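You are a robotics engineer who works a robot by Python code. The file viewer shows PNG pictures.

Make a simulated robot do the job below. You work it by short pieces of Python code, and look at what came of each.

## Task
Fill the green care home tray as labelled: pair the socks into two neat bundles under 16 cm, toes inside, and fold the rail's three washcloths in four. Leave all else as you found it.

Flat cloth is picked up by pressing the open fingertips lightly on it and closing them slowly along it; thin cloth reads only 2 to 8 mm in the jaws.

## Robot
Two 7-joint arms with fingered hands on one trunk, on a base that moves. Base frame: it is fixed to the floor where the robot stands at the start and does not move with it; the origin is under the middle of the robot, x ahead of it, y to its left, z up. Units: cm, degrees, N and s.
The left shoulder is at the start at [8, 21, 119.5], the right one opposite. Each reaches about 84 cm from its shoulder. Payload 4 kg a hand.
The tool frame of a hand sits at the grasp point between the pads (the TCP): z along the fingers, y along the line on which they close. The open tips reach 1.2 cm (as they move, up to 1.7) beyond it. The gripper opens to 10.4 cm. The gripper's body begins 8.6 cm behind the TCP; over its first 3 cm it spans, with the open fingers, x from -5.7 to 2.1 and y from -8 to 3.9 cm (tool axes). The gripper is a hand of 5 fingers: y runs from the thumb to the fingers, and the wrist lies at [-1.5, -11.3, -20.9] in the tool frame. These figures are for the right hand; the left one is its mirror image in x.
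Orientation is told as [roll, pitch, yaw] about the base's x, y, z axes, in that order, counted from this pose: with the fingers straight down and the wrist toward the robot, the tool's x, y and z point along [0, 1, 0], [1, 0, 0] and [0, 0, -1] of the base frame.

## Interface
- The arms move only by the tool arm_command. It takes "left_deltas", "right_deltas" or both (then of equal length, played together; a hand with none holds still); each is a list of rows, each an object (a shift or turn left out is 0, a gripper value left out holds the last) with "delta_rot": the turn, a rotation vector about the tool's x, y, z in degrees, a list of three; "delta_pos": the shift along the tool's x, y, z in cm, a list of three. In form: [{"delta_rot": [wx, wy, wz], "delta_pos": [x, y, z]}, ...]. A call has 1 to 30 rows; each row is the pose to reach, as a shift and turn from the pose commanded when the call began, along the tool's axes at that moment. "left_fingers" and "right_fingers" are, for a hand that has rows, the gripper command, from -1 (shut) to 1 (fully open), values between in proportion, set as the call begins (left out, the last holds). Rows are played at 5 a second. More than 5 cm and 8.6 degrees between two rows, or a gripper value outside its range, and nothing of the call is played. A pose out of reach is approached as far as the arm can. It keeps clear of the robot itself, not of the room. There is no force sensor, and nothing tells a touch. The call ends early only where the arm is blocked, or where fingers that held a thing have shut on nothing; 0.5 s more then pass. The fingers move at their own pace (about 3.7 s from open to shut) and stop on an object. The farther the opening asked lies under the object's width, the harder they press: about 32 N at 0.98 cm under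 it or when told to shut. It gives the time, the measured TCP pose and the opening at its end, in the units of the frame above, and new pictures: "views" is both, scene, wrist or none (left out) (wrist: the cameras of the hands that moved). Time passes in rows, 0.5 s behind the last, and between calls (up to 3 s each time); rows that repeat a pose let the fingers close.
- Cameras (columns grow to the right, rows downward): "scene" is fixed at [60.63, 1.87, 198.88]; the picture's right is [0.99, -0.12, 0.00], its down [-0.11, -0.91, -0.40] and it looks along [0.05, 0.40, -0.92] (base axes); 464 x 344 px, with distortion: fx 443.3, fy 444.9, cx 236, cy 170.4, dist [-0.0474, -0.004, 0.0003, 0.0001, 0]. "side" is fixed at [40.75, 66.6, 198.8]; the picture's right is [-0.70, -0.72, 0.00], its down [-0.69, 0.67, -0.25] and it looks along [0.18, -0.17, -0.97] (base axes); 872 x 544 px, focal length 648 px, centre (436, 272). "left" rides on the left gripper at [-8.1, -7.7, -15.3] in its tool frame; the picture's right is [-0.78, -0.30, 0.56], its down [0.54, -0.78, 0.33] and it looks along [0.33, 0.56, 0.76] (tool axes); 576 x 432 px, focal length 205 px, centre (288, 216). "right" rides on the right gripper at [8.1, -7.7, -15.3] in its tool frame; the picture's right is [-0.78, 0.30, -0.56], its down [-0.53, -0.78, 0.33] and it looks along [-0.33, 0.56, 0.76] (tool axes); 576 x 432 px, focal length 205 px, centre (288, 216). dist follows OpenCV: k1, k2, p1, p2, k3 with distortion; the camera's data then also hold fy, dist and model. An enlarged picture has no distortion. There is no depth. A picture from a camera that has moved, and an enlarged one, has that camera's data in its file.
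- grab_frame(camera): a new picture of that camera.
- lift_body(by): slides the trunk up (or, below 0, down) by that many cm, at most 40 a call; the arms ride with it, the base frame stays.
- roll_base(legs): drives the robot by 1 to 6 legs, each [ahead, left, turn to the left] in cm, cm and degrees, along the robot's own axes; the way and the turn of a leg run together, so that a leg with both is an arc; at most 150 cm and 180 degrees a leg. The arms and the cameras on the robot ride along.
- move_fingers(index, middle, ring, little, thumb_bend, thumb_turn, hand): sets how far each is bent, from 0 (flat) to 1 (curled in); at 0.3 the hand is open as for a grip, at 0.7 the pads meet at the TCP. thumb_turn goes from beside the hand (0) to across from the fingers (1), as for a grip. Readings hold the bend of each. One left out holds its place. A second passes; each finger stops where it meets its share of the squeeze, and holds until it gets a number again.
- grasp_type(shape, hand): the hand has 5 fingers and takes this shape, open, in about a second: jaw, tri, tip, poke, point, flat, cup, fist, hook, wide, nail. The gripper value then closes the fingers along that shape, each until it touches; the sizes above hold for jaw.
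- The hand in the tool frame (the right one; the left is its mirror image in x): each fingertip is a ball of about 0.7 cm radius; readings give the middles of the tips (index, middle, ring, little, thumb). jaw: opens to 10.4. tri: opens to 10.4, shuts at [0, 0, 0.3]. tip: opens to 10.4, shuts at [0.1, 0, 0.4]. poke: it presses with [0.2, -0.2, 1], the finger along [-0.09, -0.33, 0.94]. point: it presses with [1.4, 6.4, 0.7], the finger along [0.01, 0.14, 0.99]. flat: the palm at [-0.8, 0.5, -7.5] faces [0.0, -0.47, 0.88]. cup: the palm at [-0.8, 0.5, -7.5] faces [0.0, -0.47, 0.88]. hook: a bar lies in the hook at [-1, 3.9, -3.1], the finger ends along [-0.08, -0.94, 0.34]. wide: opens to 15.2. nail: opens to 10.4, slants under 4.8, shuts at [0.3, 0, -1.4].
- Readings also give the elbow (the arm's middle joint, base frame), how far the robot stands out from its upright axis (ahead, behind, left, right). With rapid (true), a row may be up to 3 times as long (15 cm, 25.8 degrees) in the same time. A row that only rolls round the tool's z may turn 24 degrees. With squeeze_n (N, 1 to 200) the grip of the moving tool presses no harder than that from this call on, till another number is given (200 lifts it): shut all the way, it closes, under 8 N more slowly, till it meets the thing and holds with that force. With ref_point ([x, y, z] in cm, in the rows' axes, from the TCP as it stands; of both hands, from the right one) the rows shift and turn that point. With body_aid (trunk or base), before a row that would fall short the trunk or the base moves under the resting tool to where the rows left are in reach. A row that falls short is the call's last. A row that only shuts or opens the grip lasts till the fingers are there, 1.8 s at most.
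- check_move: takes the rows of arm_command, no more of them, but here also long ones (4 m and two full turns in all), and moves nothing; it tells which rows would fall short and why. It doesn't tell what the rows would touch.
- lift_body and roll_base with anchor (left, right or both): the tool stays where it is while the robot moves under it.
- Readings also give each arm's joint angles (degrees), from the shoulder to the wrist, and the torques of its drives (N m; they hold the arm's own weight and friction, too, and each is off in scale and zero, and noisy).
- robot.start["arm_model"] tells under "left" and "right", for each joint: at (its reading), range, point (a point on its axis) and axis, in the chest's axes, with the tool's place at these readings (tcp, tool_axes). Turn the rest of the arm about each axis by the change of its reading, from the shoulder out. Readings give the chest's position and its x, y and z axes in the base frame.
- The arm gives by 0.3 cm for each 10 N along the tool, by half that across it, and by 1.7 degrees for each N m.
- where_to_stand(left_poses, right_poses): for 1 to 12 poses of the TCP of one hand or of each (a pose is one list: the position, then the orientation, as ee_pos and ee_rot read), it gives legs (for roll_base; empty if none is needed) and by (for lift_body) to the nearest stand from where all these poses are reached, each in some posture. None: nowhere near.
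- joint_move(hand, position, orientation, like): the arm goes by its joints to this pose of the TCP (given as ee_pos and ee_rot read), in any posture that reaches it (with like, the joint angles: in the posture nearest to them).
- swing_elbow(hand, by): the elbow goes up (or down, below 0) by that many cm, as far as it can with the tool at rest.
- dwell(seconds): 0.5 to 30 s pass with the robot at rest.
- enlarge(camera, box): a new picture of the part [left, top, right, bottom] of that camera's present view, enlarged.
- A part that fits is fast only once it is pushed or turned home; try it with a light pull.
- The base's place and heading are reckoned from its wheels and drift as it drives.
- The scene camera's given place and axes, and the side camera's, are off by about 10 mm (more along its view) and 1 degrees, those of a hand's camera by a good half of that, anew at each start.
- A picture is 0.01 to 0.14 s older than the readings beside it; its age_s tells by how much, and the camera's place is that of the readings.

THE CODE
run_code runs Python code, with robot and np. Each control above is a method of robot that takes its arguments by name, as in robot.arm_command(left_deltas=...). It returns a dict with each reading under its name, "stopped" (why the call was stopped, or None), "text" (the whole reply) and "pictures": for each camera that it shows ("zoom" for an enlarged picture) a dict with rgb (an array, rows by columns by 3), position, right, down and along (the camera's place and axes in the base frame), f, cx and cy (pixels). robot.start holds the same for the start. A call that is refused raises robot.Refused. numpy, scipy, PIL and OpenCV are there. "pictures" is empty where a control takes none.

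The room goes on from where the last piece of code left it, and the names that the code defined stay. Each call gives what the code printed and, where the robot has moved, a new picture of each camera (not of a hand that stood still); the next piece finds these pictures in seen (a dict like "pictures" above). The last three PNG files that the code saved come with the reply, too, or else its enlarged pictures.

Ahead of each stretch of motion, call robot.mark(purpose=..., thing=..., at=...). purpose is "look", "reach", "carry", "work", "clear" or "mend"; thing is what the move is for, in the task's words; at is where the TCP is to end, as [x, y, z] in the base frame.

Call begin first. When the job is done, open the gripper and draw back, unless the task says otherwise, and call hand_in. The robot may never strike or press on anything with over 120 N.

Request:
begin()

```text
The code runs in /workdir/runs/start0.
time: 0.0
left_ee_pos: [36.16, 47.01, 125.8]
left_ee_rot: [-0.2, 0.1, 0.1]
left_opening: 10.36
left_shape: jaw
left_bend: [0.3, 0.3, 0.3, 0.3, 0.3, 0.97]
left_fingertips: [[-0.62, 5.79, 0.29], [1.11, 5.87, 0.34], [2.76, 6.0, 0.02], [4.2, 5.67, -1.89], [-0.08, -5.85, 0.26]]
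left_joint angles: [93.5, 102.0, -40.3, 83.6, 100.5, -102.8, 0.6]
left_joint torques: [1.37, 12.17, 3.54, -2.8, 0.16, 0.88, -0.05]
left_elbow: [4.9, 50.5, 124.21]
right_ee_pos: [48.66, 8.33, 113.7]
right_ee_rot: [-0.1, 0.2, 0.0]
right_opening: 10.36
right_shape: jaw
right_bend: [0.3, 0.3, 0.3, 0.3, 0.3, 0.97]
right_fingertips: [[0.61, 5.77, 0.25], [-1.13, 5.89, 0.46], [-2.73, 5.95, 0.0], [-4.35, 5.71, -1.92], [-0.01, -5.91, 0.13]]
right_joint angles: [0.5, 113.9, -85.3, 81.3, -103.6, 92.3, -99.9]
right_joint torques: [-0.33, 13.5, 5.02, -2.39, -0.74, -0.15, 0.15]
right_elbow: [35.5, -23.2, 131.5]
trunk travel left (down, up): [-57.0, 27.0]
robot x, y, heading: [0.09, 0.13, -0.0]
stands out: [56.0, 27.0, 56.0, 28.0]
chest position: [0.26, 0.2, 119.47]
chest axes: [[1.0, -0.0001, -0.0022], [0.0001, 1.0, -0.0017], [0.0022, 0.0017, 1.0]]
at 0 s; pictures: scene, right, left, side
```

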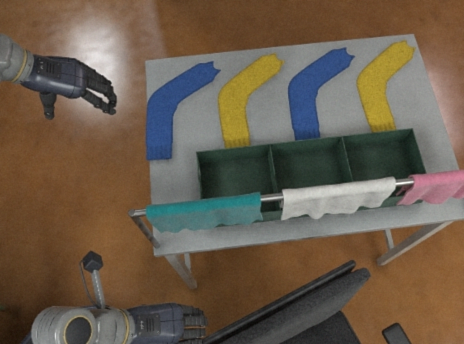

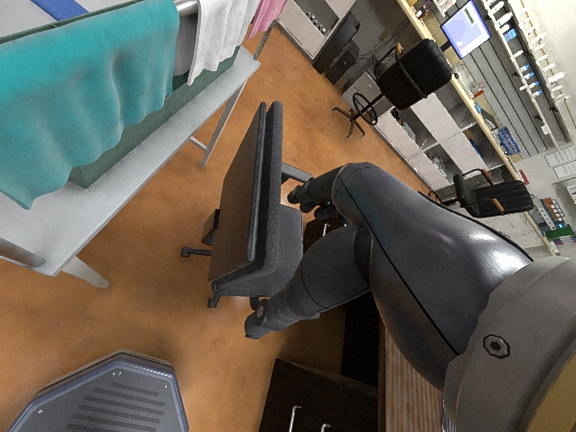

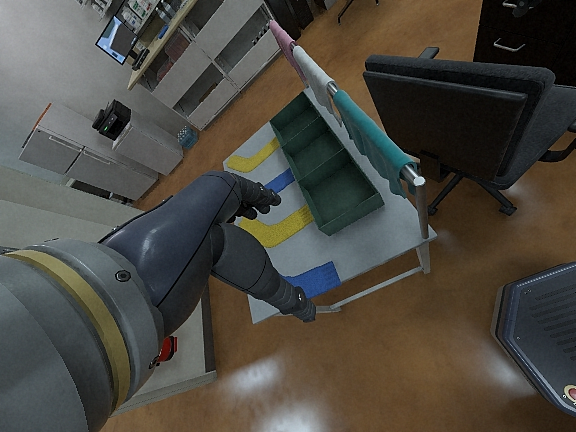

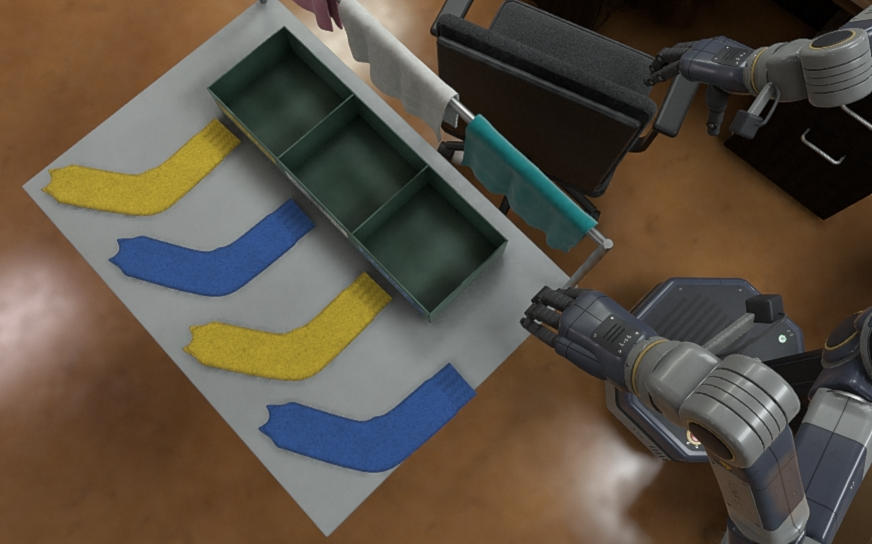

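```python
import numpy as np, json
from PIL import Image
print(robot.start.keys())
print(json.dumps(robot.start['arm_model'], default=lambda o: o.tolist())[:4000])
for k,v in robot.start['pictures'].items():
    print(k,{a:(b if a!='rgb' else b.shape) for a,b in v.items()})
r=robot.enlarge(camera='side',box=[190,60,460,340])
print(r['text'])
r=robot.enlarge(camera='scene',box=[130,20,464,270])
print(r['text'])
r=robot.enlarge(camera='left',box=[210,60,440,330])
print(r['text'])
```

```text
dict_keys(['stopped', 'text', 'time', 'left_ee_pos', 'left_ee_rot', 'left_opening', 'left_shape', 'left_bend', 'left_fingertips', 'left_joint angles', 'left_joint torques', 'left_elbow', 'right_ee_pos', 'right_ee_rot', 'right_opening', 'right_shape', 'right_bend', 'right_fingertips', 'right_joint angles', 'right_joint torques', 'right_elbow', 'trunk travel left (down, up)', 'robot x, y, heading', 'stands out', 'chest position', 'chest axes', 'pictures', 'arm_model'])
{"left": {"at": [93.46, 101.95, -40.34, 83.56, 100.49, -102.82, 0.61], "range": [[-107.0, 107.0], [-66.0, 124.0], [-147.0, 147.0], [2.0, 147.0], [-164.0, 164.0], [-115.0, 115.0], [-172.0, 172.0]], "point": [[7.73, 20.79, 7.06], [7.74, 20.8, 0.06], [7.21, 29.59, 1.94], [4.65, 50.33, 4.83], [11.09, 48.27, 11.93], [24.21, 48.07, 27.55], [28.44, 48.08, 21.97]], "axis": [[-0.0022, -0.0017, 1.0], [0.9982, 0.0604, 0.0023], [0.0595, -0.9762, -0.2086], [0.7541, 0.1809, -0.6314], [-0.6433, 0.0095, -0.7656], [-0.007, -1.0, -0.0065], [-0.6038, -0.001, 0.7971]], "slides": [false, false, false, false, false, false, false], "tcp": [35.61, 46.59, 6.65], "tool_axes": [[-0.0014, 1.0, 0.0001], [1.0, 0.0014, 0.0025], [0.0025, 0.0001, -1.0]]}, "right": {"at": [0.47, 113.88, -85.29, 81.28, -103.6, 92.25, -99.93], "range": [[-107.0, 107.0], [-66.0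, 124.0], [-147.0, 147.0], [2.0, 147.0], [-164.0, 164.0], [-115.0, 115.0], [-172.0, 172.0]], "point": [[7.73, -21.21, 6.99], [7.74, -21.2, -0.01], [15.96, -21.27, 3.65], [35.2, -23.43, 12.04], [34.47, -13.67, 12.58], [36.79, 6.4, 15.38], [41.01, 6.42, 9.8]], "axis": [[0.0022, 0.0017, -1.0], [-0.0081, -1.0, -0.0017], [0.9135, -0.0081, 0.4067], [-0.406, -0.0803, 0.9103], [0.1135, 0.984, 0.1374], [-0.7859, 0.1735, -0.5935], [0.6029, 0.0019, -0.7978]], "slides": [false, false, false, false, false, false, false], "tcp": [48.17, 7.95, -5.52], "tool_axes": [[-0.0003, 1.0, 0.0022], [1.0, 0.0003, 0.0014], [0.0014, 0.0022, -1.0]]}}
scene {'position': array([ 60.63,   1.87, 198.88]), 'right': array([ 0.9932, -0.1161,  0.    ]), 'down': array([-0.1064, -0.91  , -0.4008]), 'along': array([ 0.0465,  0.3981, -0.9162]), 'f': 443.3, 'cx': 236.0, 'cy': 170.4, 'fy': 444.9, 'dist': array([-0.0474, -0.004 ,  0.0003,  0.0001,  0.    ]), 'model': 'radial', 'age_s': 0.107, 'rgb': (344, 464, 3)}
right {'position': array([ 41.03,  16.48, 128.88]), 'right': array([ 0.2988, -0.7742,  0.5579]), 'down': array([-0.7768, -0.5369, -0.3291]), 'along': array([ 0.5543, -0.335 , -0.7619]), 'f': 205.2, 'cx': 288.0, 'cy': 216.0, 'age_s': 0.1, 'rgb': (432, 576, 3)}
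left {'position': array([ 28.54,  38.94, 141.09]), 'right': array([-0.2948, -0.7795, -0.5528]), 'down': array([-0.7788,  0.5312, -0.3337]), 'along': array([ 0.5536,  0.3321, -0.7636]), 'f': 205.2, 'cx': 288.0, 'cy': 216.0, 'age_s': 0.073, 'rgb': (432, 576, 3)}
side {'position': array([ 40.75,  66.6 , 198.8 ]), 'right': array([-0.696, -0.718,  0.   ]), 'down': array([-0.695 ,  0.6737, -0.251 ]), 'along': array([ 0.1802, -0.1747, -0.968 ]), 'f': 648.0, 'cx': 436.0, 'cy': 272.0, 'age_s': 0.101, 'rgb': (544, 872, 3)}
1.94 times; it has an f, cx and cy of its own
1.37 times; it has an f, cx and cy of its own
1.60 times; it has an f, cx and cy of its own
at 0 s; pictures: 002_zoom.png, 003_zoom.png, 004_zoom.png
```

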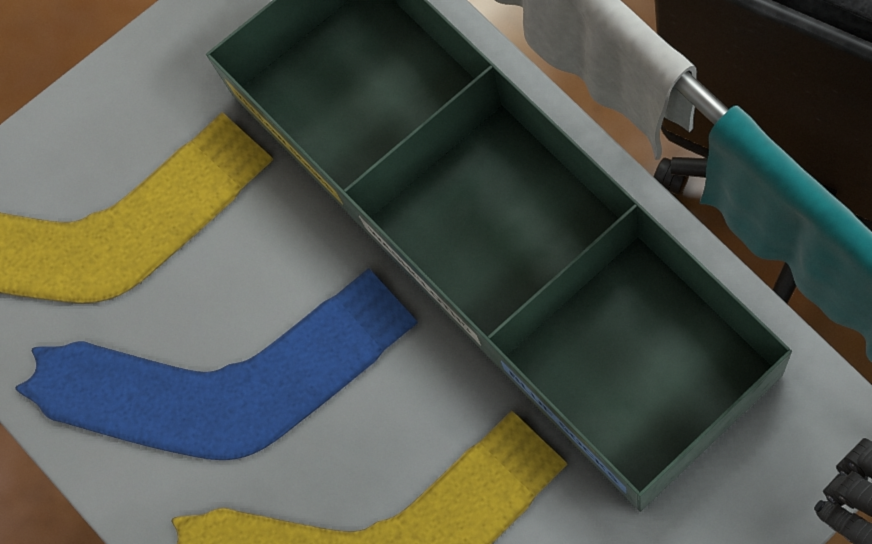

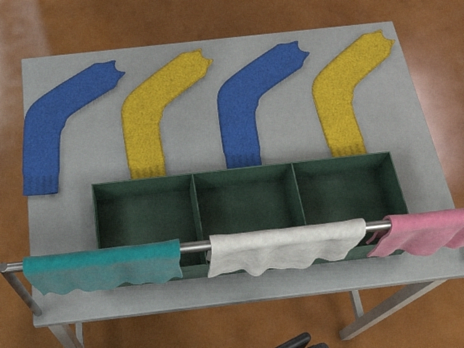

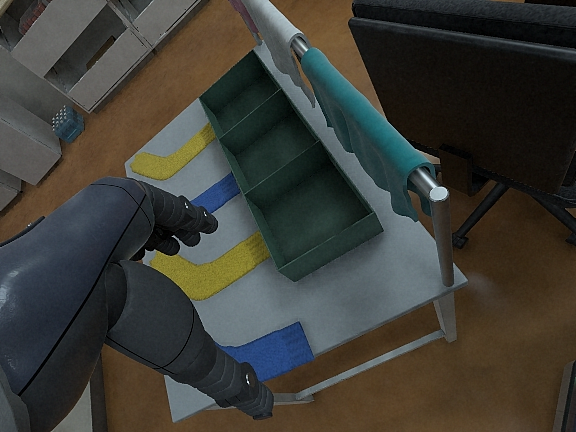

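```python
import cv2
def ray(cam,uv):
    u,v=uv
    fx=cam['f']; fy=cam.get('fy',fx)
    x=(u-cam['cx'])/fx; y=(v-cam['cy'])/fy
    if cam.get('dist') is not None:
        K=np.array([[fx,0,cam['cx']],[0,fy,cam['cy']],[0,0,1.]])
        p=cv2.undistortPoints(np.array([[[u,v]]],float),K,np.array(cam['dist'],float))[0,0]; x,y=p
    d=np.array(cam['right'])*x+np.array(cam['down'])*y+np.array(cam['along'])
    return np.array(cam['position'],float),d/np.linalg.norm(d)
def onz(cam,uv,z):
    o,d=ray(cam,uv); return o+d*(z-o[2])/d[2]
def tri(*obs):
    A=np.zeros((3,3));b=np.zeros(3);R=[]
    for cam,uv in obs:
        o,d=ray(cam,uv);M=np.eye(3)-np.outer(d,d);A+=M;b+=M@o;R.append((o,M))
    p=np.linalg.solve(A,b)
    return p,[round(float(np.linalg.norm(M@(p-o))),2) for o,M in R]
def proj(cam,P):
    P=np.asarray(P,float); q=P-np.array(cam['position'])
    x=q@np.array(cam['right']);y=q@np.array(cam['down']);z=q@np.array(cam['along'])
    x=x/z;y=y/z
    if cam.get('dist') is not None:
        k=cam['dist'];r2=x*x+y*y;s=1+k[0]*r2+k[1]*r2*r2
        x,y=x*s+2*k[2]*x*y+k[3]*(r2+2*x*x), y*s+k[2]*(r2+2*y*y)+2*k[3]*x*y
    return np.stack([cam['f']*x+cam['cx'],cam.get('fy',cam['f'])*y+cam['cy']],-1)
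np.set_printoptions(precision=2,suppress=True,linewidth=160)
S0=robot.start['pictures']
sc,sd,lf,rt=S0['scene'],S0['side'],S0['left'],S0['right']
print('table corner A',tri((sc,(145.5,60)),(sd,(328,536))))
print('table corner B',tri((sc,(414,34)),(sd,(23,186))))
print('table corner C',tri((sc,(154,255)),(lf,(437,236))))
print('tray top near-left front',tri((sc,(196.5,152)),(sd,(429,314))))
print('tray top far front',tri((sc,(413,129)),(sd,(208,89))))
print('rail end',tri((sc,(131,213)),(sd,(609,244)),(lf,(420,181))))
for b in [[205,85,295,175],[275,160,365,250],[345,230,435,320]]:
    r=robot.enlarge(camera='side',box=b)
```

```text
table corner A (array([42.54, 89.31, 88.71]), [0.46, 0.46])
table corner B (array([127.15,  89.94,  87.84]), [1.13, 1.13])
table corner C (array([41.77, 30.36, 82.59]), [0.47, 0.47])
tray top near-left front (array([56.07, 53.59, 94.45]), [0.2, 0.2])
tray top far front (array([114.23,  53.61,  94.04]), [0.78, 0.78])
rail end (array([ 42.48,  31.84, 113.05]), [0.48, 0.77, 0.77])
at 0 s; pictures: 005_zoom.png, 006_zoom.png, 007_zoom.png
```

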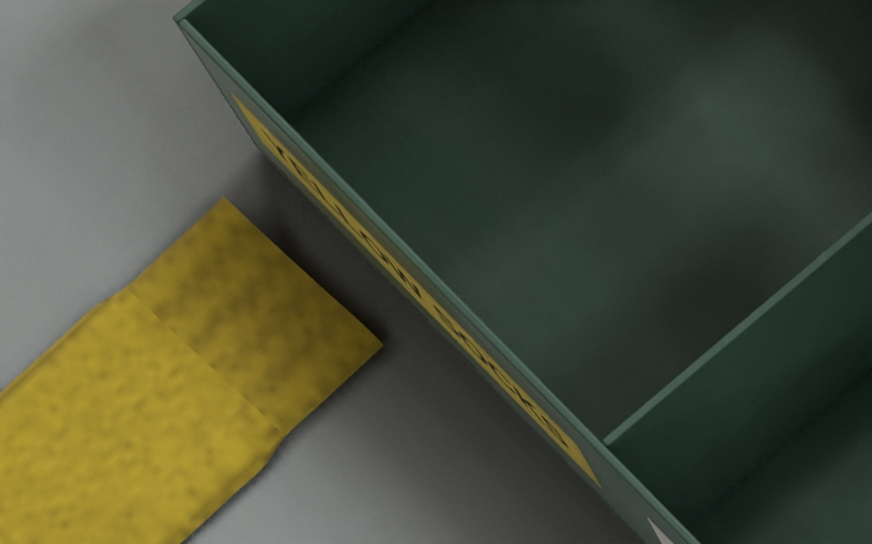

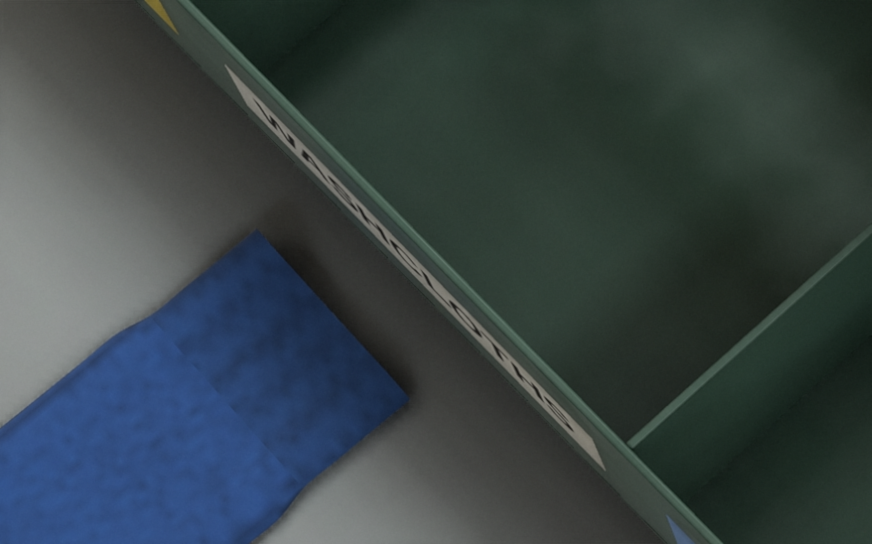

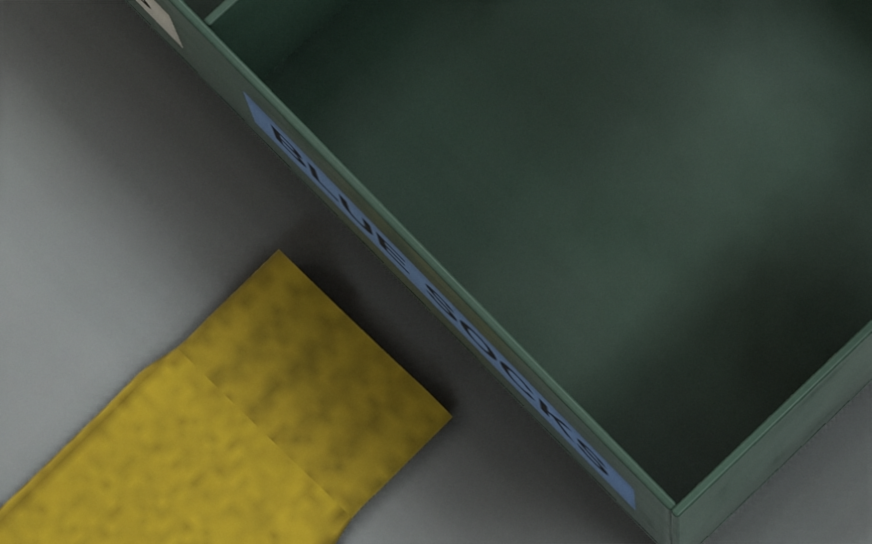

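```python
def ortho(cam,z,x0,x1,y0,y1,s=4,grid=10):
    xs=np.arange(x0,x1,1/s);ys=np.arange(y1,y0,-1/s)
    X,Y=np.meshgrid(xs,ys);P=np.stack([X,Y,np.full_like(X,z)],-1)
    uv=proj(cam,P).astype(np.float32)
    zz=(P-np.array(cam['position']))@np.array(cam['along'])
    uv[zz<=0]=-10
    im=cv2.remap(np.ascontiguousarray(cam['rgb']),uv[...,0],uv[...,1],cv2.INTER_CUBIC)
    if grid:
        ov=im.copy()
        for x in range(int(np.ceil(x0/grid)*grid),int(x1),grid):
            c=int((x-x0)*s);cv2.line(ov,(c,0),(c,im.shape[0]),(255,255,255),1)
        for y in range(int(np.ceil(y0/grid)*grid),int(y1),grid):
            c=int((y1-y)*s);cv2.line(ov,(0,c),(im.shape[1],c),(255,255,255),1)
        im=cv2.addWeighted(ov,.25,im,.75,0)
        for x in range(int(np.ceil(x0/grid)*grid),int(x1),grid):
            cv2.putText(im,str(x),(int((x-x0)*s)+1,12),0,.4,(255,60,60),1)
        for y in range(int(np.ceil(y0/grid)*grid),int(y1),grid):
            cv2.putText(im,str(y),(1,int((y1-y)*s)-1),0,.4,(255,60,60),1)
    return im
def save(im,n): Image.fromarray(im).save(n)
save(ortho(lf,0,-100,300,-100,300,s=2,grid=50),'a.png')
save(ortho(sc,0,-100,300,-100,300,s=2,grid=50),'b.png')
save(cv2.resize(lf['rgb'],None,fx=2,fy=2,interpolation=cv2.INTER_CUBIC),'c.png')
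```

```text
at 0 s; pictures: a.png, b.png, c.png
```

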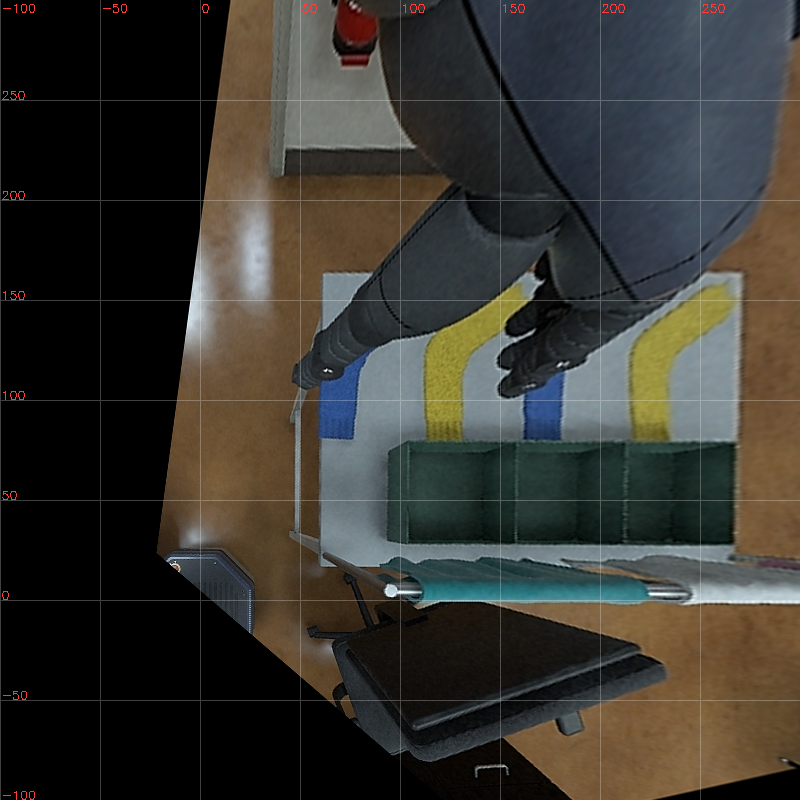

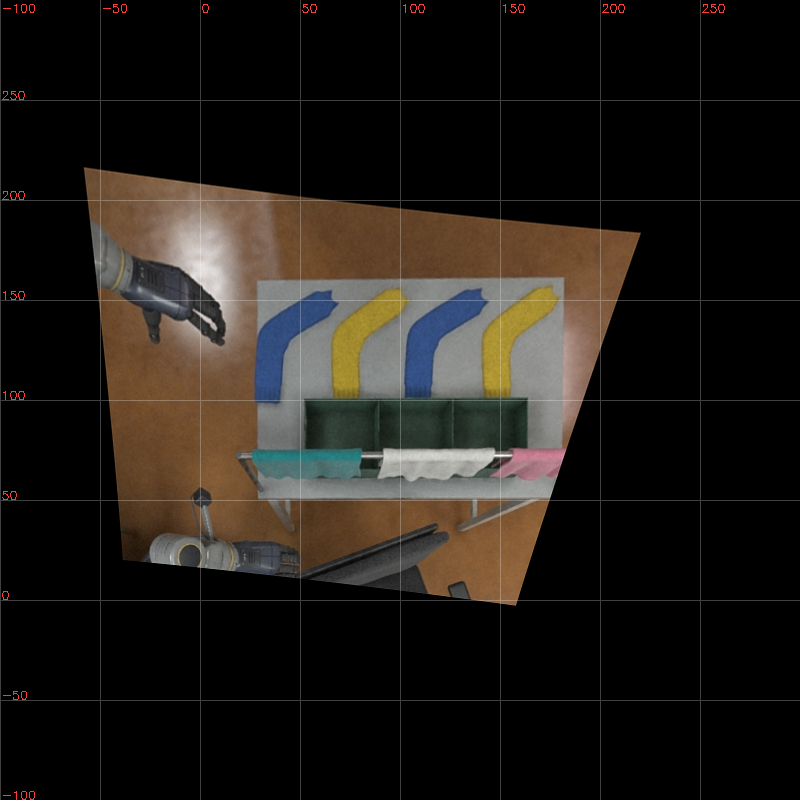

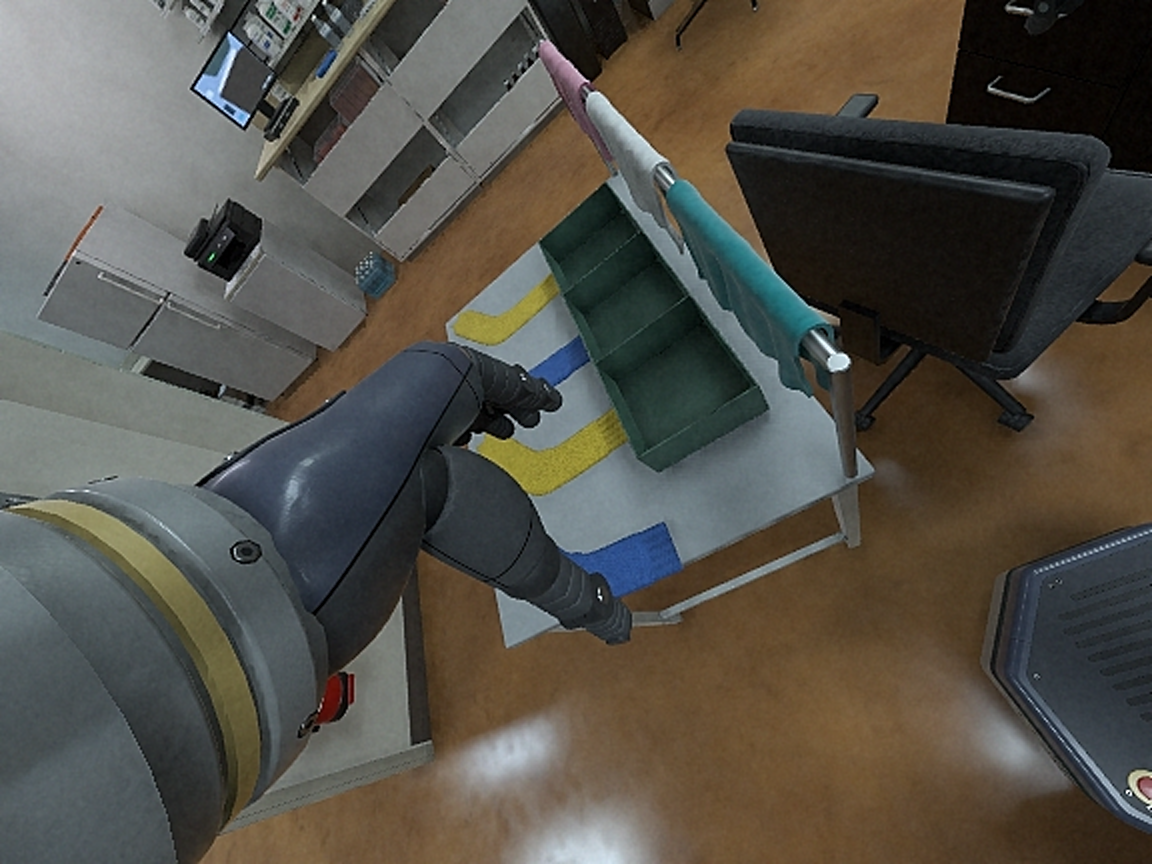

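```python
save(ortho(sd,87,35,135,20,100,s=10,grid=10),'a.png')
save(ortho(sc,87,35,135,20,100,s=10,grid=10),'b.png')
z=robot.enlarge(camera='scene',box=[120,160,300,270])['pictures']['zoom']
save(z['rgb'],'c.png')
print('A',tri((sc,(145.5,60)),(sd,(328,536)),(lf,(253.5,323))))
print('B',tri((sc,(414,34)),(sd,(23,186)),(lf,(223,163))))
print('cuff',tri((sc,(146.5,160)),(sd,(475,392)),(lf,(341,284))),tri((sc,(171,158)),(sd,(450,363)),(lf,(332.5,261))))
```

```text
A (array([42.2 , 90.35, 84.69]), [1.83, 0.35, 1.52])
B (array([129.84,  91.82,  82.84]), [2.38, 1.19, 1.57])
cuff (array([41.37, 56.38, 85.46]), [0.86, 0.49, 1.0]) (array([48.1 , 56.06, 85.22]), [1.13, 0.41, 1.12])
at 0 s; pictures: a.png, b.png, c.png
```

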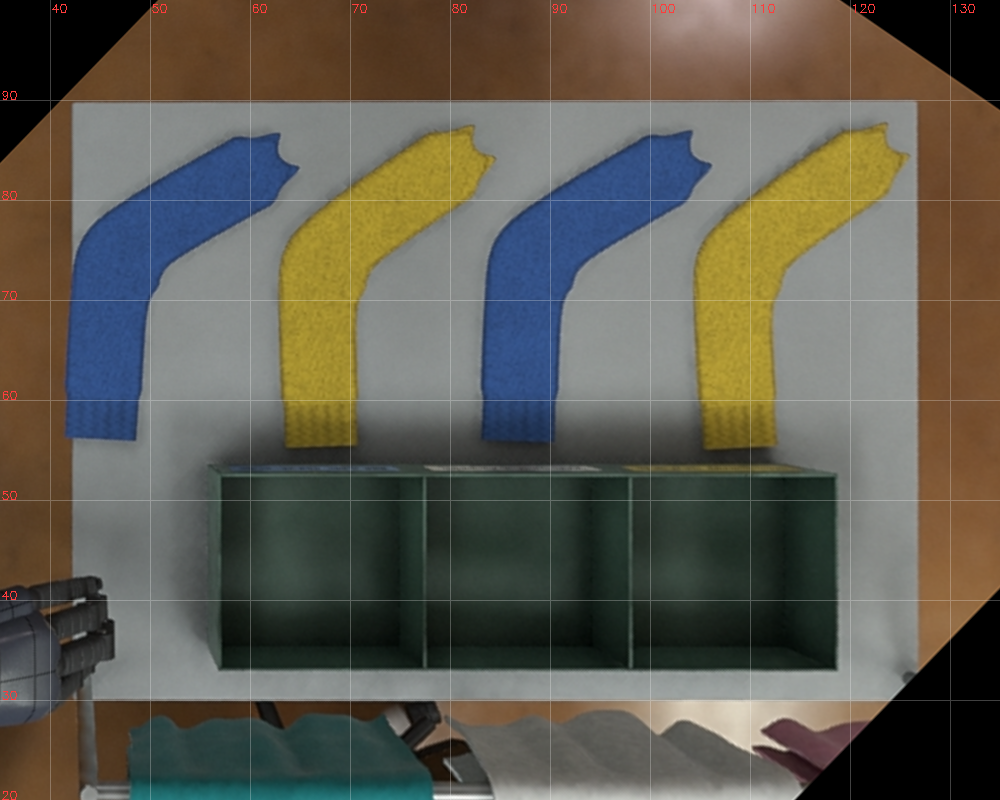

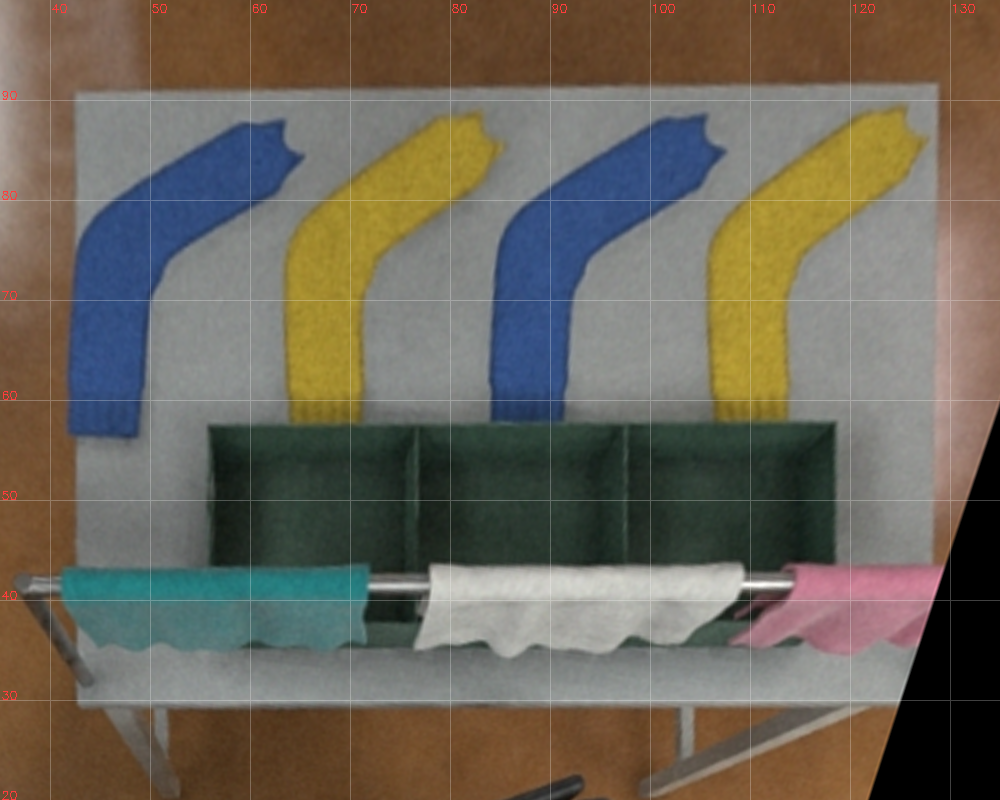

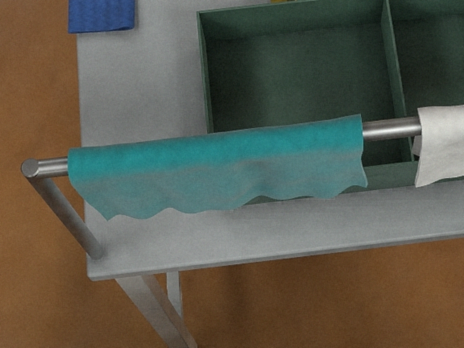

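```python
from scipy.spatial.transform import Rotation as Rot, Slerp
from scipy.optimize import least_squares
R0=np.array([[0,1,0],[1,0,0],[0,0,-1.]]).T
def rpy2R(r): return Rot.from_euler('xyz',r,degrees=True).as_matrix()@R0
def R2rpy(R): return Rot.from_matrix(R@R0.T).as_euler('xyz',degrees=True)
AM=robot.start['arm_model']
def fk(h,q):
    m=AM[h];R=np.eye(3);t=np.zeros(3);pts=[]
    for i in range(7):
        a=np.array(m['axis'][i]);a=a/np.linalg.norm(a);p=np.array(m['point'][i])
        pts.append(R@p+t)
        Ri=Rot.from_rotvec(a*np.radians(q[i]-m['at'][i])).as_matrix()
        t=R@(p-Ri@p)+t;R=R@Ri
    return R@np.array(m['tcp'])+t,R@np.array(m['tool_axes']).T,np.array(pts)
for h in ['left','right']:
    p,R,pts=fk(h,np.zeros(7));print(h,p,'\n',R,'\n',pts)
save(ortho(sd,0,-120,200,-100,220,s=2.5,grid=50),'a.png')
robot.enlarge(camera='side',box=[250,345,490,495])
z=robot.enlarge(camera='side',box=[250,345,490,495])['pictures']['zoom'];save(z['rgb'],'b.png')
z=robot.enlarge(camera='right',box=[0,0,290,230])['pictures']['zoom'];save(z['rgb'],'c.png')
```

```text
left [  4.4   19.44 -83.5 ] 
 [[ 0.   0.8 -0.6]
 [ 1.   0.   0. ]
 [ 0.  -0.6 -0.8]] 
 [[  7.73  20.79   7.06]
 [  7.74  20.81   0.06]
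 [  7.77  20.82  -8.94]
 [  5.81  20.85 -29.95]
 [  7.84  20.87 -39.54]
 [  7.89  20.9  -59.94]
 [  7.9   20.91 -66.95]]
right [  4.4  -19.56 -83.55] 
 [[-0.   0.8 -0.6]
 [ 1.   0.   0. ]
 [ 0.  -0.6 -0.8]] 
 [[  7.73 -21.21   6.99]
 [  7.74 -21.2   -0.01]
 [  7.76 -21.18  -9.01]
 [  5.81 -21.15 -30.02]
 [  7.83 -21.13 -39.61]
 [  7.88 -21.1  -60.01]
 [  7.89 -21.09 -67.  ]]
at 0 s; pictures: a.png, b.png, c.png
```

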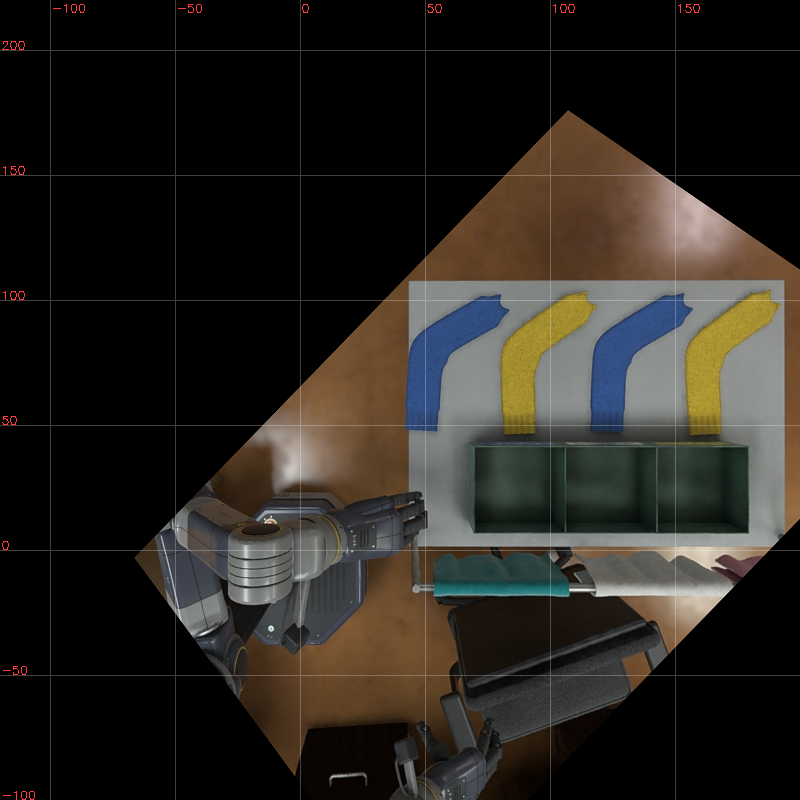

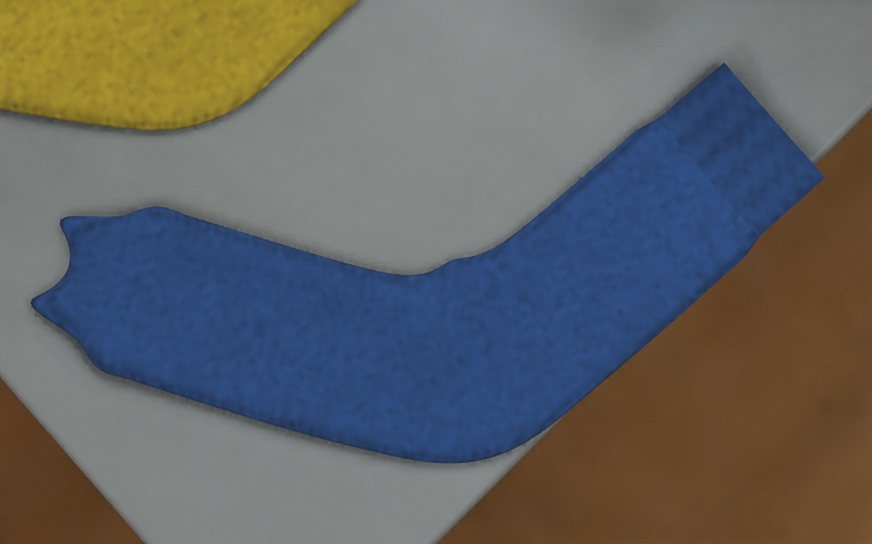

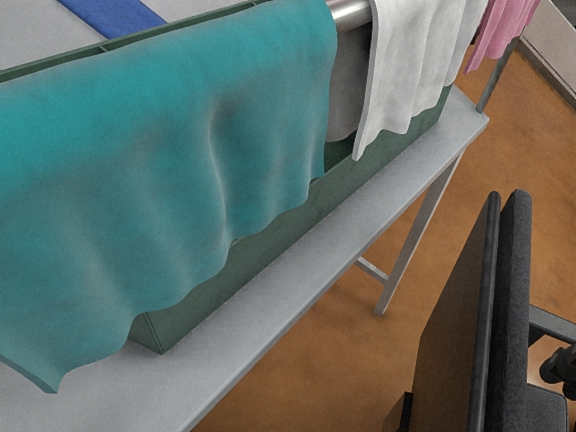

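```python
def ik(h,p,R,q0,w=0.002):
    rg=np.array(AM[h]['range']);q0=np.clip(np.array(q0,float),rg[:,0]+1,rg[:,1]-1)
    def f(q):
        pp,RR,_=fk(h,q)
        return np.r_[pp-p,20*Rot.from_matrix(RR@R.T).as_rotvec(),w*(q-q0)]
    s=least_squares(f,q0,bounds=(rg[:,0],rg[:,1]))
    pp,RR,pts=fk(h,s.x)
    return s.x,np.linalg.norm(s.fun[:6]),pts
def test(stand,zc,items):
    for h,P,rpy in items:
        p=np.array([stand[1]-P[1],P[0]-stand[0],P[2]-zc]);R=rpy2R([rpy[0],rpy[1],rpy[2]])
        q0=[30,50,-50,80,90,-50,20] if h=='left' else [30,50,-50,80,-90,50,-20]
        q,e,pts=ik(h,p,R,q0)
        print(h,P,rpy,'q',q.round(0),'e %.2f'%e,'elbow',(pts[3]+[0,0,zc]).round(0),'d %.0f'%np.linalg.norm(pts[5]-pts[1]))
items=[('right',(45.3,61,86.5),(0,0,-6)),('left',(60,83,86.5),(0,0,-58)),('right',(87,61,86.5),(0,0,-6)),('left',(101.6,83,86.5),(0,0,-58)),('left',(88,68,90),(0,0,-30)),('right',(66,44,88),(0,0,0))]
for zc in (125,132):
    print(zc);test((79,118),zc,items)
```

```text
125
right (45.3, 61, 86.5) (0, 0, -6) q [  53.   88. -126.   79. -127.   28. -115.] e 0.00 elbow [ 25. -46. 125.] d 44
left (60, 83, 86.5) (0, 0, -58) q [ -4.  47. -82.  86.  28. -61.  32.] e 0.00 elbow [ 30.  21. 104.] d 41
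right (87, 61, 86.5) (0, 0, -6) q [  -8.   75. -105.   57. -135.   64.  -90.] e 0.00 elbow [ 37. -19. 118.] d 51
left (101.6, 83, 86.5) (0, 0, -58) q [  55.    0.  -26.  110.   38. -104.  -75.] e 0.00 elbow [ 6. 20. 95.] d 31
left (88, 68, 90) (0, 0, -30) q [ 46.  49. -86.  98.  38. -63.  19.] e 0.00 elbow [ 22.  38. 105.] d 36
right (66, 44, 88) (0, 0, 0) q [   7.   73.  -88.   26. -118.   42. -150.] e 0.01 elbow [ 36. -26. 116.] d 58
132
right (45.3, 61, 86.5) (0, 0, -6) q [  47.   82. -136.   70. -139.   20.  -99.] e 0.00 elbow [ 27. -44. 129.] d 47
left (60, 83, 86.5) (0, 0, -58) q [ -5.  38. -81.  77.  21. -51.  29.] e 0.00 elbow [ 26.  21. 108.] d 44
right (87, 61, 86.5) (0, 0, -6) q [ -12.   67. -107.   46. -139.   56.  -88.] e 0.00 elbow [ 35. -17. 121.] d 54
left (101.6, 83, 86.5) (0, 0, -58) q [ 47.  -4. -17. 100.  36. -94. -85.] e 0.00 elbow [  5.  18. 102.] d 36
left (88, 68, 90) (0, 0, -30) q [ 48.  41. -90.  90.  32. -54.  14.] e 0.00 elbow [ 19.  37. 109.] d 40
right (66, 44, 88) (0, 0, 0) q [  -6.   67.  -76.    2. -115.   31. -165.] e 0.02 elbow [ 35. -20. 120.] d 60
at 0 s; pictures: none, as the robot has not moved
```

```python
robot.mark(purpose='reach',thing='blue socks (stand at the front of the table)',at=[87,69,124])
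r=robot.lift_body(by=10)
print(r['stopped'],r['right_ee_pos'])
r=robot.roll_base(legs=[[0,92,0],[0,64,-90],[14.7,38.3,0]])
print(r['text'])
```

```text
None [48.74, 8.3, 123.63]
time: 16.0
left_ee_pos: [124.43, 77.53, 135.71]
left_ee_rot: [-0.4, 0.2, -91.5]
left_opening: 10.36
left_shape: jaw
left_bend: [0.3, 0.3, 0.3, 0.3, 0.3, 0.97]
left_fingertips: [[-0.62, 5.79, 0.29], [1.11, 5.87, 0.34], [2.76, 6.0, 0.02], [4.2, 5.67, -1.89], [-0.08, -5.85, 0.26]]
left_joint angles: [87.0, 96.8, -32.6, 83.8, 91.7, -110.7, 1.5]
left_joint torques: [1.84, 13.62, 3.52, -2.05, 0.27, 0.77, 0.04]
left_elbow: [129.0, 105.2, 131.6]
right_ee_pos: [85.43, 66.14, 123.66]
right_ee_rot: [-0.2, 0.3, -91.5]
right_opening: 10.36
right_shape: jaw
right_bend: [0.3, 0.3, 0.3, 0.3, 0.3, 0.97]
right_fingertips: [[0.61, 5.77, 0.25], [-1.13, 5.89, 0.46], [-2.73, 5.95, 0.0], [-4.35, 5.71, -1.92], [-0.01, -5.91, 0.13]]
right_joint angles: [-0.8, 106.6, -77.6, 81.4, -112.2, 98.9, -101.9]
right_joint torques: [0.38, 14.26, 5.33, -0.91, -0.64, -0.13, 0.22]
right_elbow: [54.7, 78.8, 137.9]
trunk travel left (down, up): [-67.2, 16.8]
robot x, y, heading: [78.45, 115.2, -91.7]
stands out: [56.0, 27.0, 56.0, 28.0]
chest position: [78.6, 114.71, 129.71]
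chest axes: [[-0.0277, -0.9996, -0.0026], [0.9996, -0.0277, -0.0028], [0.0028, -0.0027, 1.0]]
cut short: leg 2
at 16 s; pictures: scene, right, left, side
```

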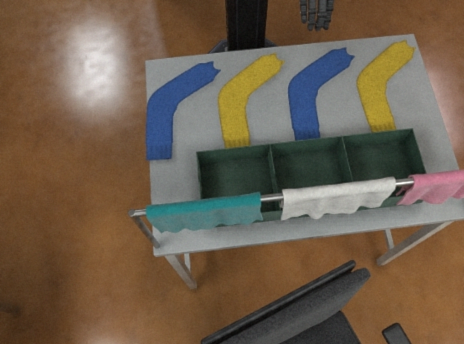

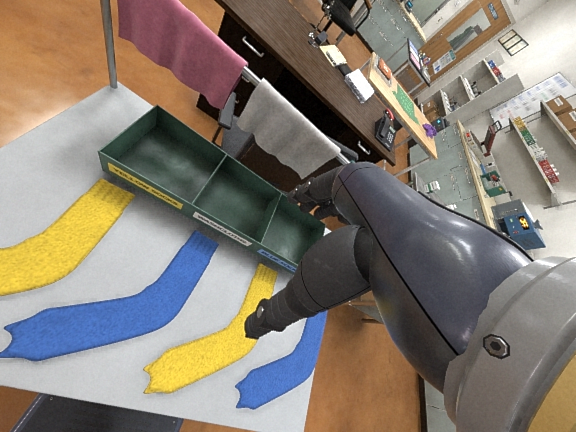

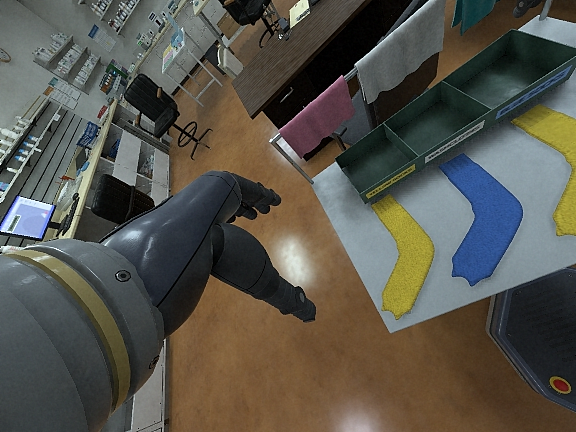

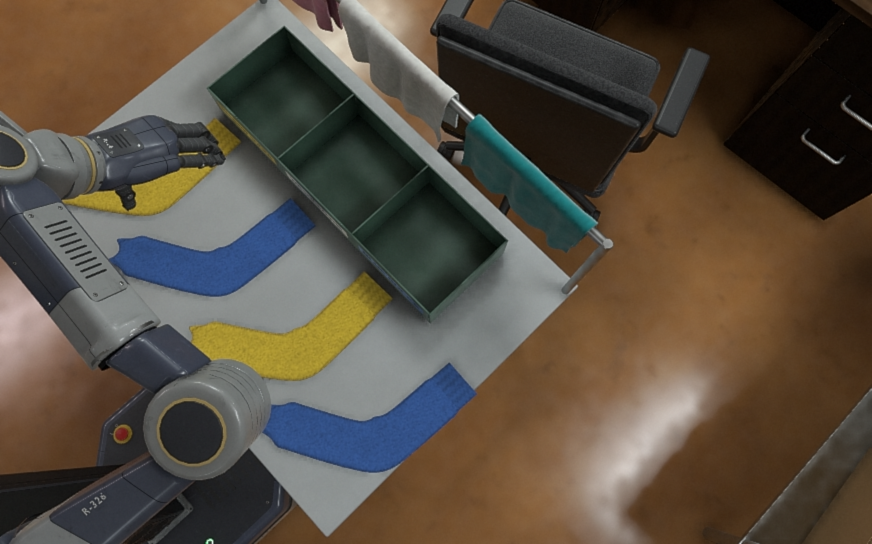

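```python
print(r['stopped'], r.keys())
last=r
S1=dict(seen)
for k,v in S1.items(): print(k,{a:b for a,b in v.items() if a!='rgb'})
z=robot.enlarge(camera='right',box=[80,130,176,202])['pictures']['zoom']
print({a:(b if a!='rgb' else b.shape) for a,b in z.items()})
# rough points from side picture
PT={}
for n,uv,zz in [('T1',(328,536),86),('T2',(23,186),86),('T4',(577,288),86),('K1',(429,314),94.3),('K2',(208,89),94.3),('K3',(286,27),94.3),('K4',(507,241),94.3),('K1b',(430,322),86),
  ('b1c1',(475,393),86),('b1c2',(450,363),86),('y1c1',(391,298),86),('y1c2',(366,272),86),('b2c1',(315,225),86),('b2c2',(293,199),86),('y2c1',(242,142),86),('y2c2',(219,119),86),
  ('b1t1',(259,429),86),('b1t2',(267,405),86),('y1t1',(183,349),86),('y1t2',(192,326),86),('b2t1',(110,260),86),('b2t2',(118,239),86),('y2t1',(41,190),86),('y2t2',(48,168),86)]:
    PT[n]=onz(sd,uv,zz)
PT['T3']=np.array([127.5,29.6,86]);PT['R1']=np.array([43.2,31.8,114]);PT['R2']=np.array([126,31.8,114])
for n in PT: print(n,PT[n],proj(S1['right'],PT[n]).round(0),proj(S1['left'],PT[n]).round(0))
```

```text
None dict_keys(['stopped', 'text', 'time', 'left_ee_pos', 'left_ee_rot', 'left_opening', 'left_shape', 'left_bend', 'left_fingertips', 'left_joint angles', 'left_joint torques', 'left_elbow', 'right_ee_pos', 'right_ee_rot', 'right_opening', 'right_shape', 'right_bend', 'right_fingertips', 'right_joint angles', 'right_joint torques', 'right_elbow', 'trunk travel left (down, up)', 'robot x, y, heading', 'stands out', 'chest position', 'chest axes', 'cut short', 'pictures'])
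scene {'position': array([ 60.63,   1.87, 198.88]), 'right': array([ 0.99, -0.12,  0.  ]), 'down': array([-0.11, -0.91, -0.4 ]), 'along': array([ 0.05,  0.4 , -0.92]), 'f': 443.3, 'cx': 236.0, 'cy': 170.4, 'fy': 444.9, 'dist': array([-0.05, -0.  ,  0.  ,  0.  ,  0.  ]), 'model': 'radial', 'age_s': 0.089}
right {'position': array([ 93.8 ,  73.51, 138.84]), 'right': array([-0.78, -0.28,  0.56]), 'down': array([-0.52,  0.79, -0.33]), 'along': array([-0.35, -0.54, -0.76]), 'f': 205.2, 'cx': 288.0, 'cy': 216.0, 'age_s': 0.082}
left {'position': array([116.61,  85.35, 151.04]), 'right': array([-0.77,  0.32, -0.55]), 'down': array([ 0.55,  0.76, -0.33]), 'along': array([ 0.32, -0.56, -0.76]), 'f': 205.2, 'cx': 288.0, 'cy': 216.0, 'age_s': 0.088}
side {'position': array([ 40.75,  66.6 , 198.8 ]), 'right': array([-0.7 , -0.72,  0.  ]), 'down': array([-0.69,  0.67, -0.25]), 'along': array([ 0.18, -0.17, -0.97]), 'f': 648.0, 'cx': 436.0, 'cy': 272.0, 'age_s': 0.083}
{'position': array([ 93.8 ,  73.51, 138.84]), 'right': array([-0.78, -0.28,  0.56]), 'down': array([-0.52,  0.79, -0.33]), 'along': array([-0.35, -0.54, -0.76]), 'f': 1231.3, 'cx': 1248.0, 'cy': 516.0, 'age_s': 0.082, 'rgb': (432, 576, 3)}
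T1 [42.13 89.73 86.  ] [314. 451.] [1107.   78.]
T2 [127.16  89.95  86.  ] [-342.  354.] [407. 342.]
T4 [42.09 30.21 86.  ] [345. 240.] [560.  -5.]
K1 [55.9  53.51 94.3 ] [324. 281.] [620.  27.]
K2 [113.13  53.52  94.3 ] [102. 156.] [370. 191.]
K3 [113.05  35.1   94.3 ] [163. 106.] [341. 154.]
K4 [55.75 35.38 94.3 ] [335. 228.] [533.   9.]
K1b [55.95 53.34 86.  ] [306. 283.] [595.  63.]
b1c1 [41.7  56.36 86.  ] [336. 309.] [697.  14.]
b1c2 [48.35 55.85 86.  ] [322. 300.] [651.  40.]
y1c1 [63.89 55.32 86.  ] [284. 278.] [563.  92.]
y1c2 [70.51 55.28 86.  ] [266. 269.] [532. 111.]
b2c1 [83.57 55.97 86.  ] [224. 250.] [480. 146.]
b2c2 [90.22 55.54 86.  ] [201. 236.] [453. 161.]
y2c1 [105.65  54.93  86.  ] [139. 201.] [400. 192.]
y2c2 [112.42  55.02  86.  ] [106. 184.] [381. 204.]
b1t1 [62.89 86.84 86.  ] [246. 421.] [788. 173.]
b1t2 [64.99 83.29 86.  ] [244. 398.] [733. 167.]
y1t1 [82.5  87.59 86.  ] [150. 409.] [631. 241.]
y1t2 [84.59 83.91 86.  ] [151. 381.] [593. 231.]
b2t1 [104.36  86.98  86.  ] [ -3. 374.] [497. 290.]
b2t2 [106.54  83.53  86.  ] [  2. 343.] [474. 280.]
y2t1 [124.17  88.01  86.  ] [-253.  340.] [413. 329.]
y2t2 [126.89  84.48  86.  ] [-241.  297.] [394. 319.]
T3 [127.5  29.6  86. ] [117.  80.] [312. 180.]
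R1 [ 43.2  31.8 114. ] [417. 220.] [ 638. -186.]
R2 [126.   31.8 114. ] [102. -64.] [275. 138.]
at 16 s; pictures: 015_zoom.png
```

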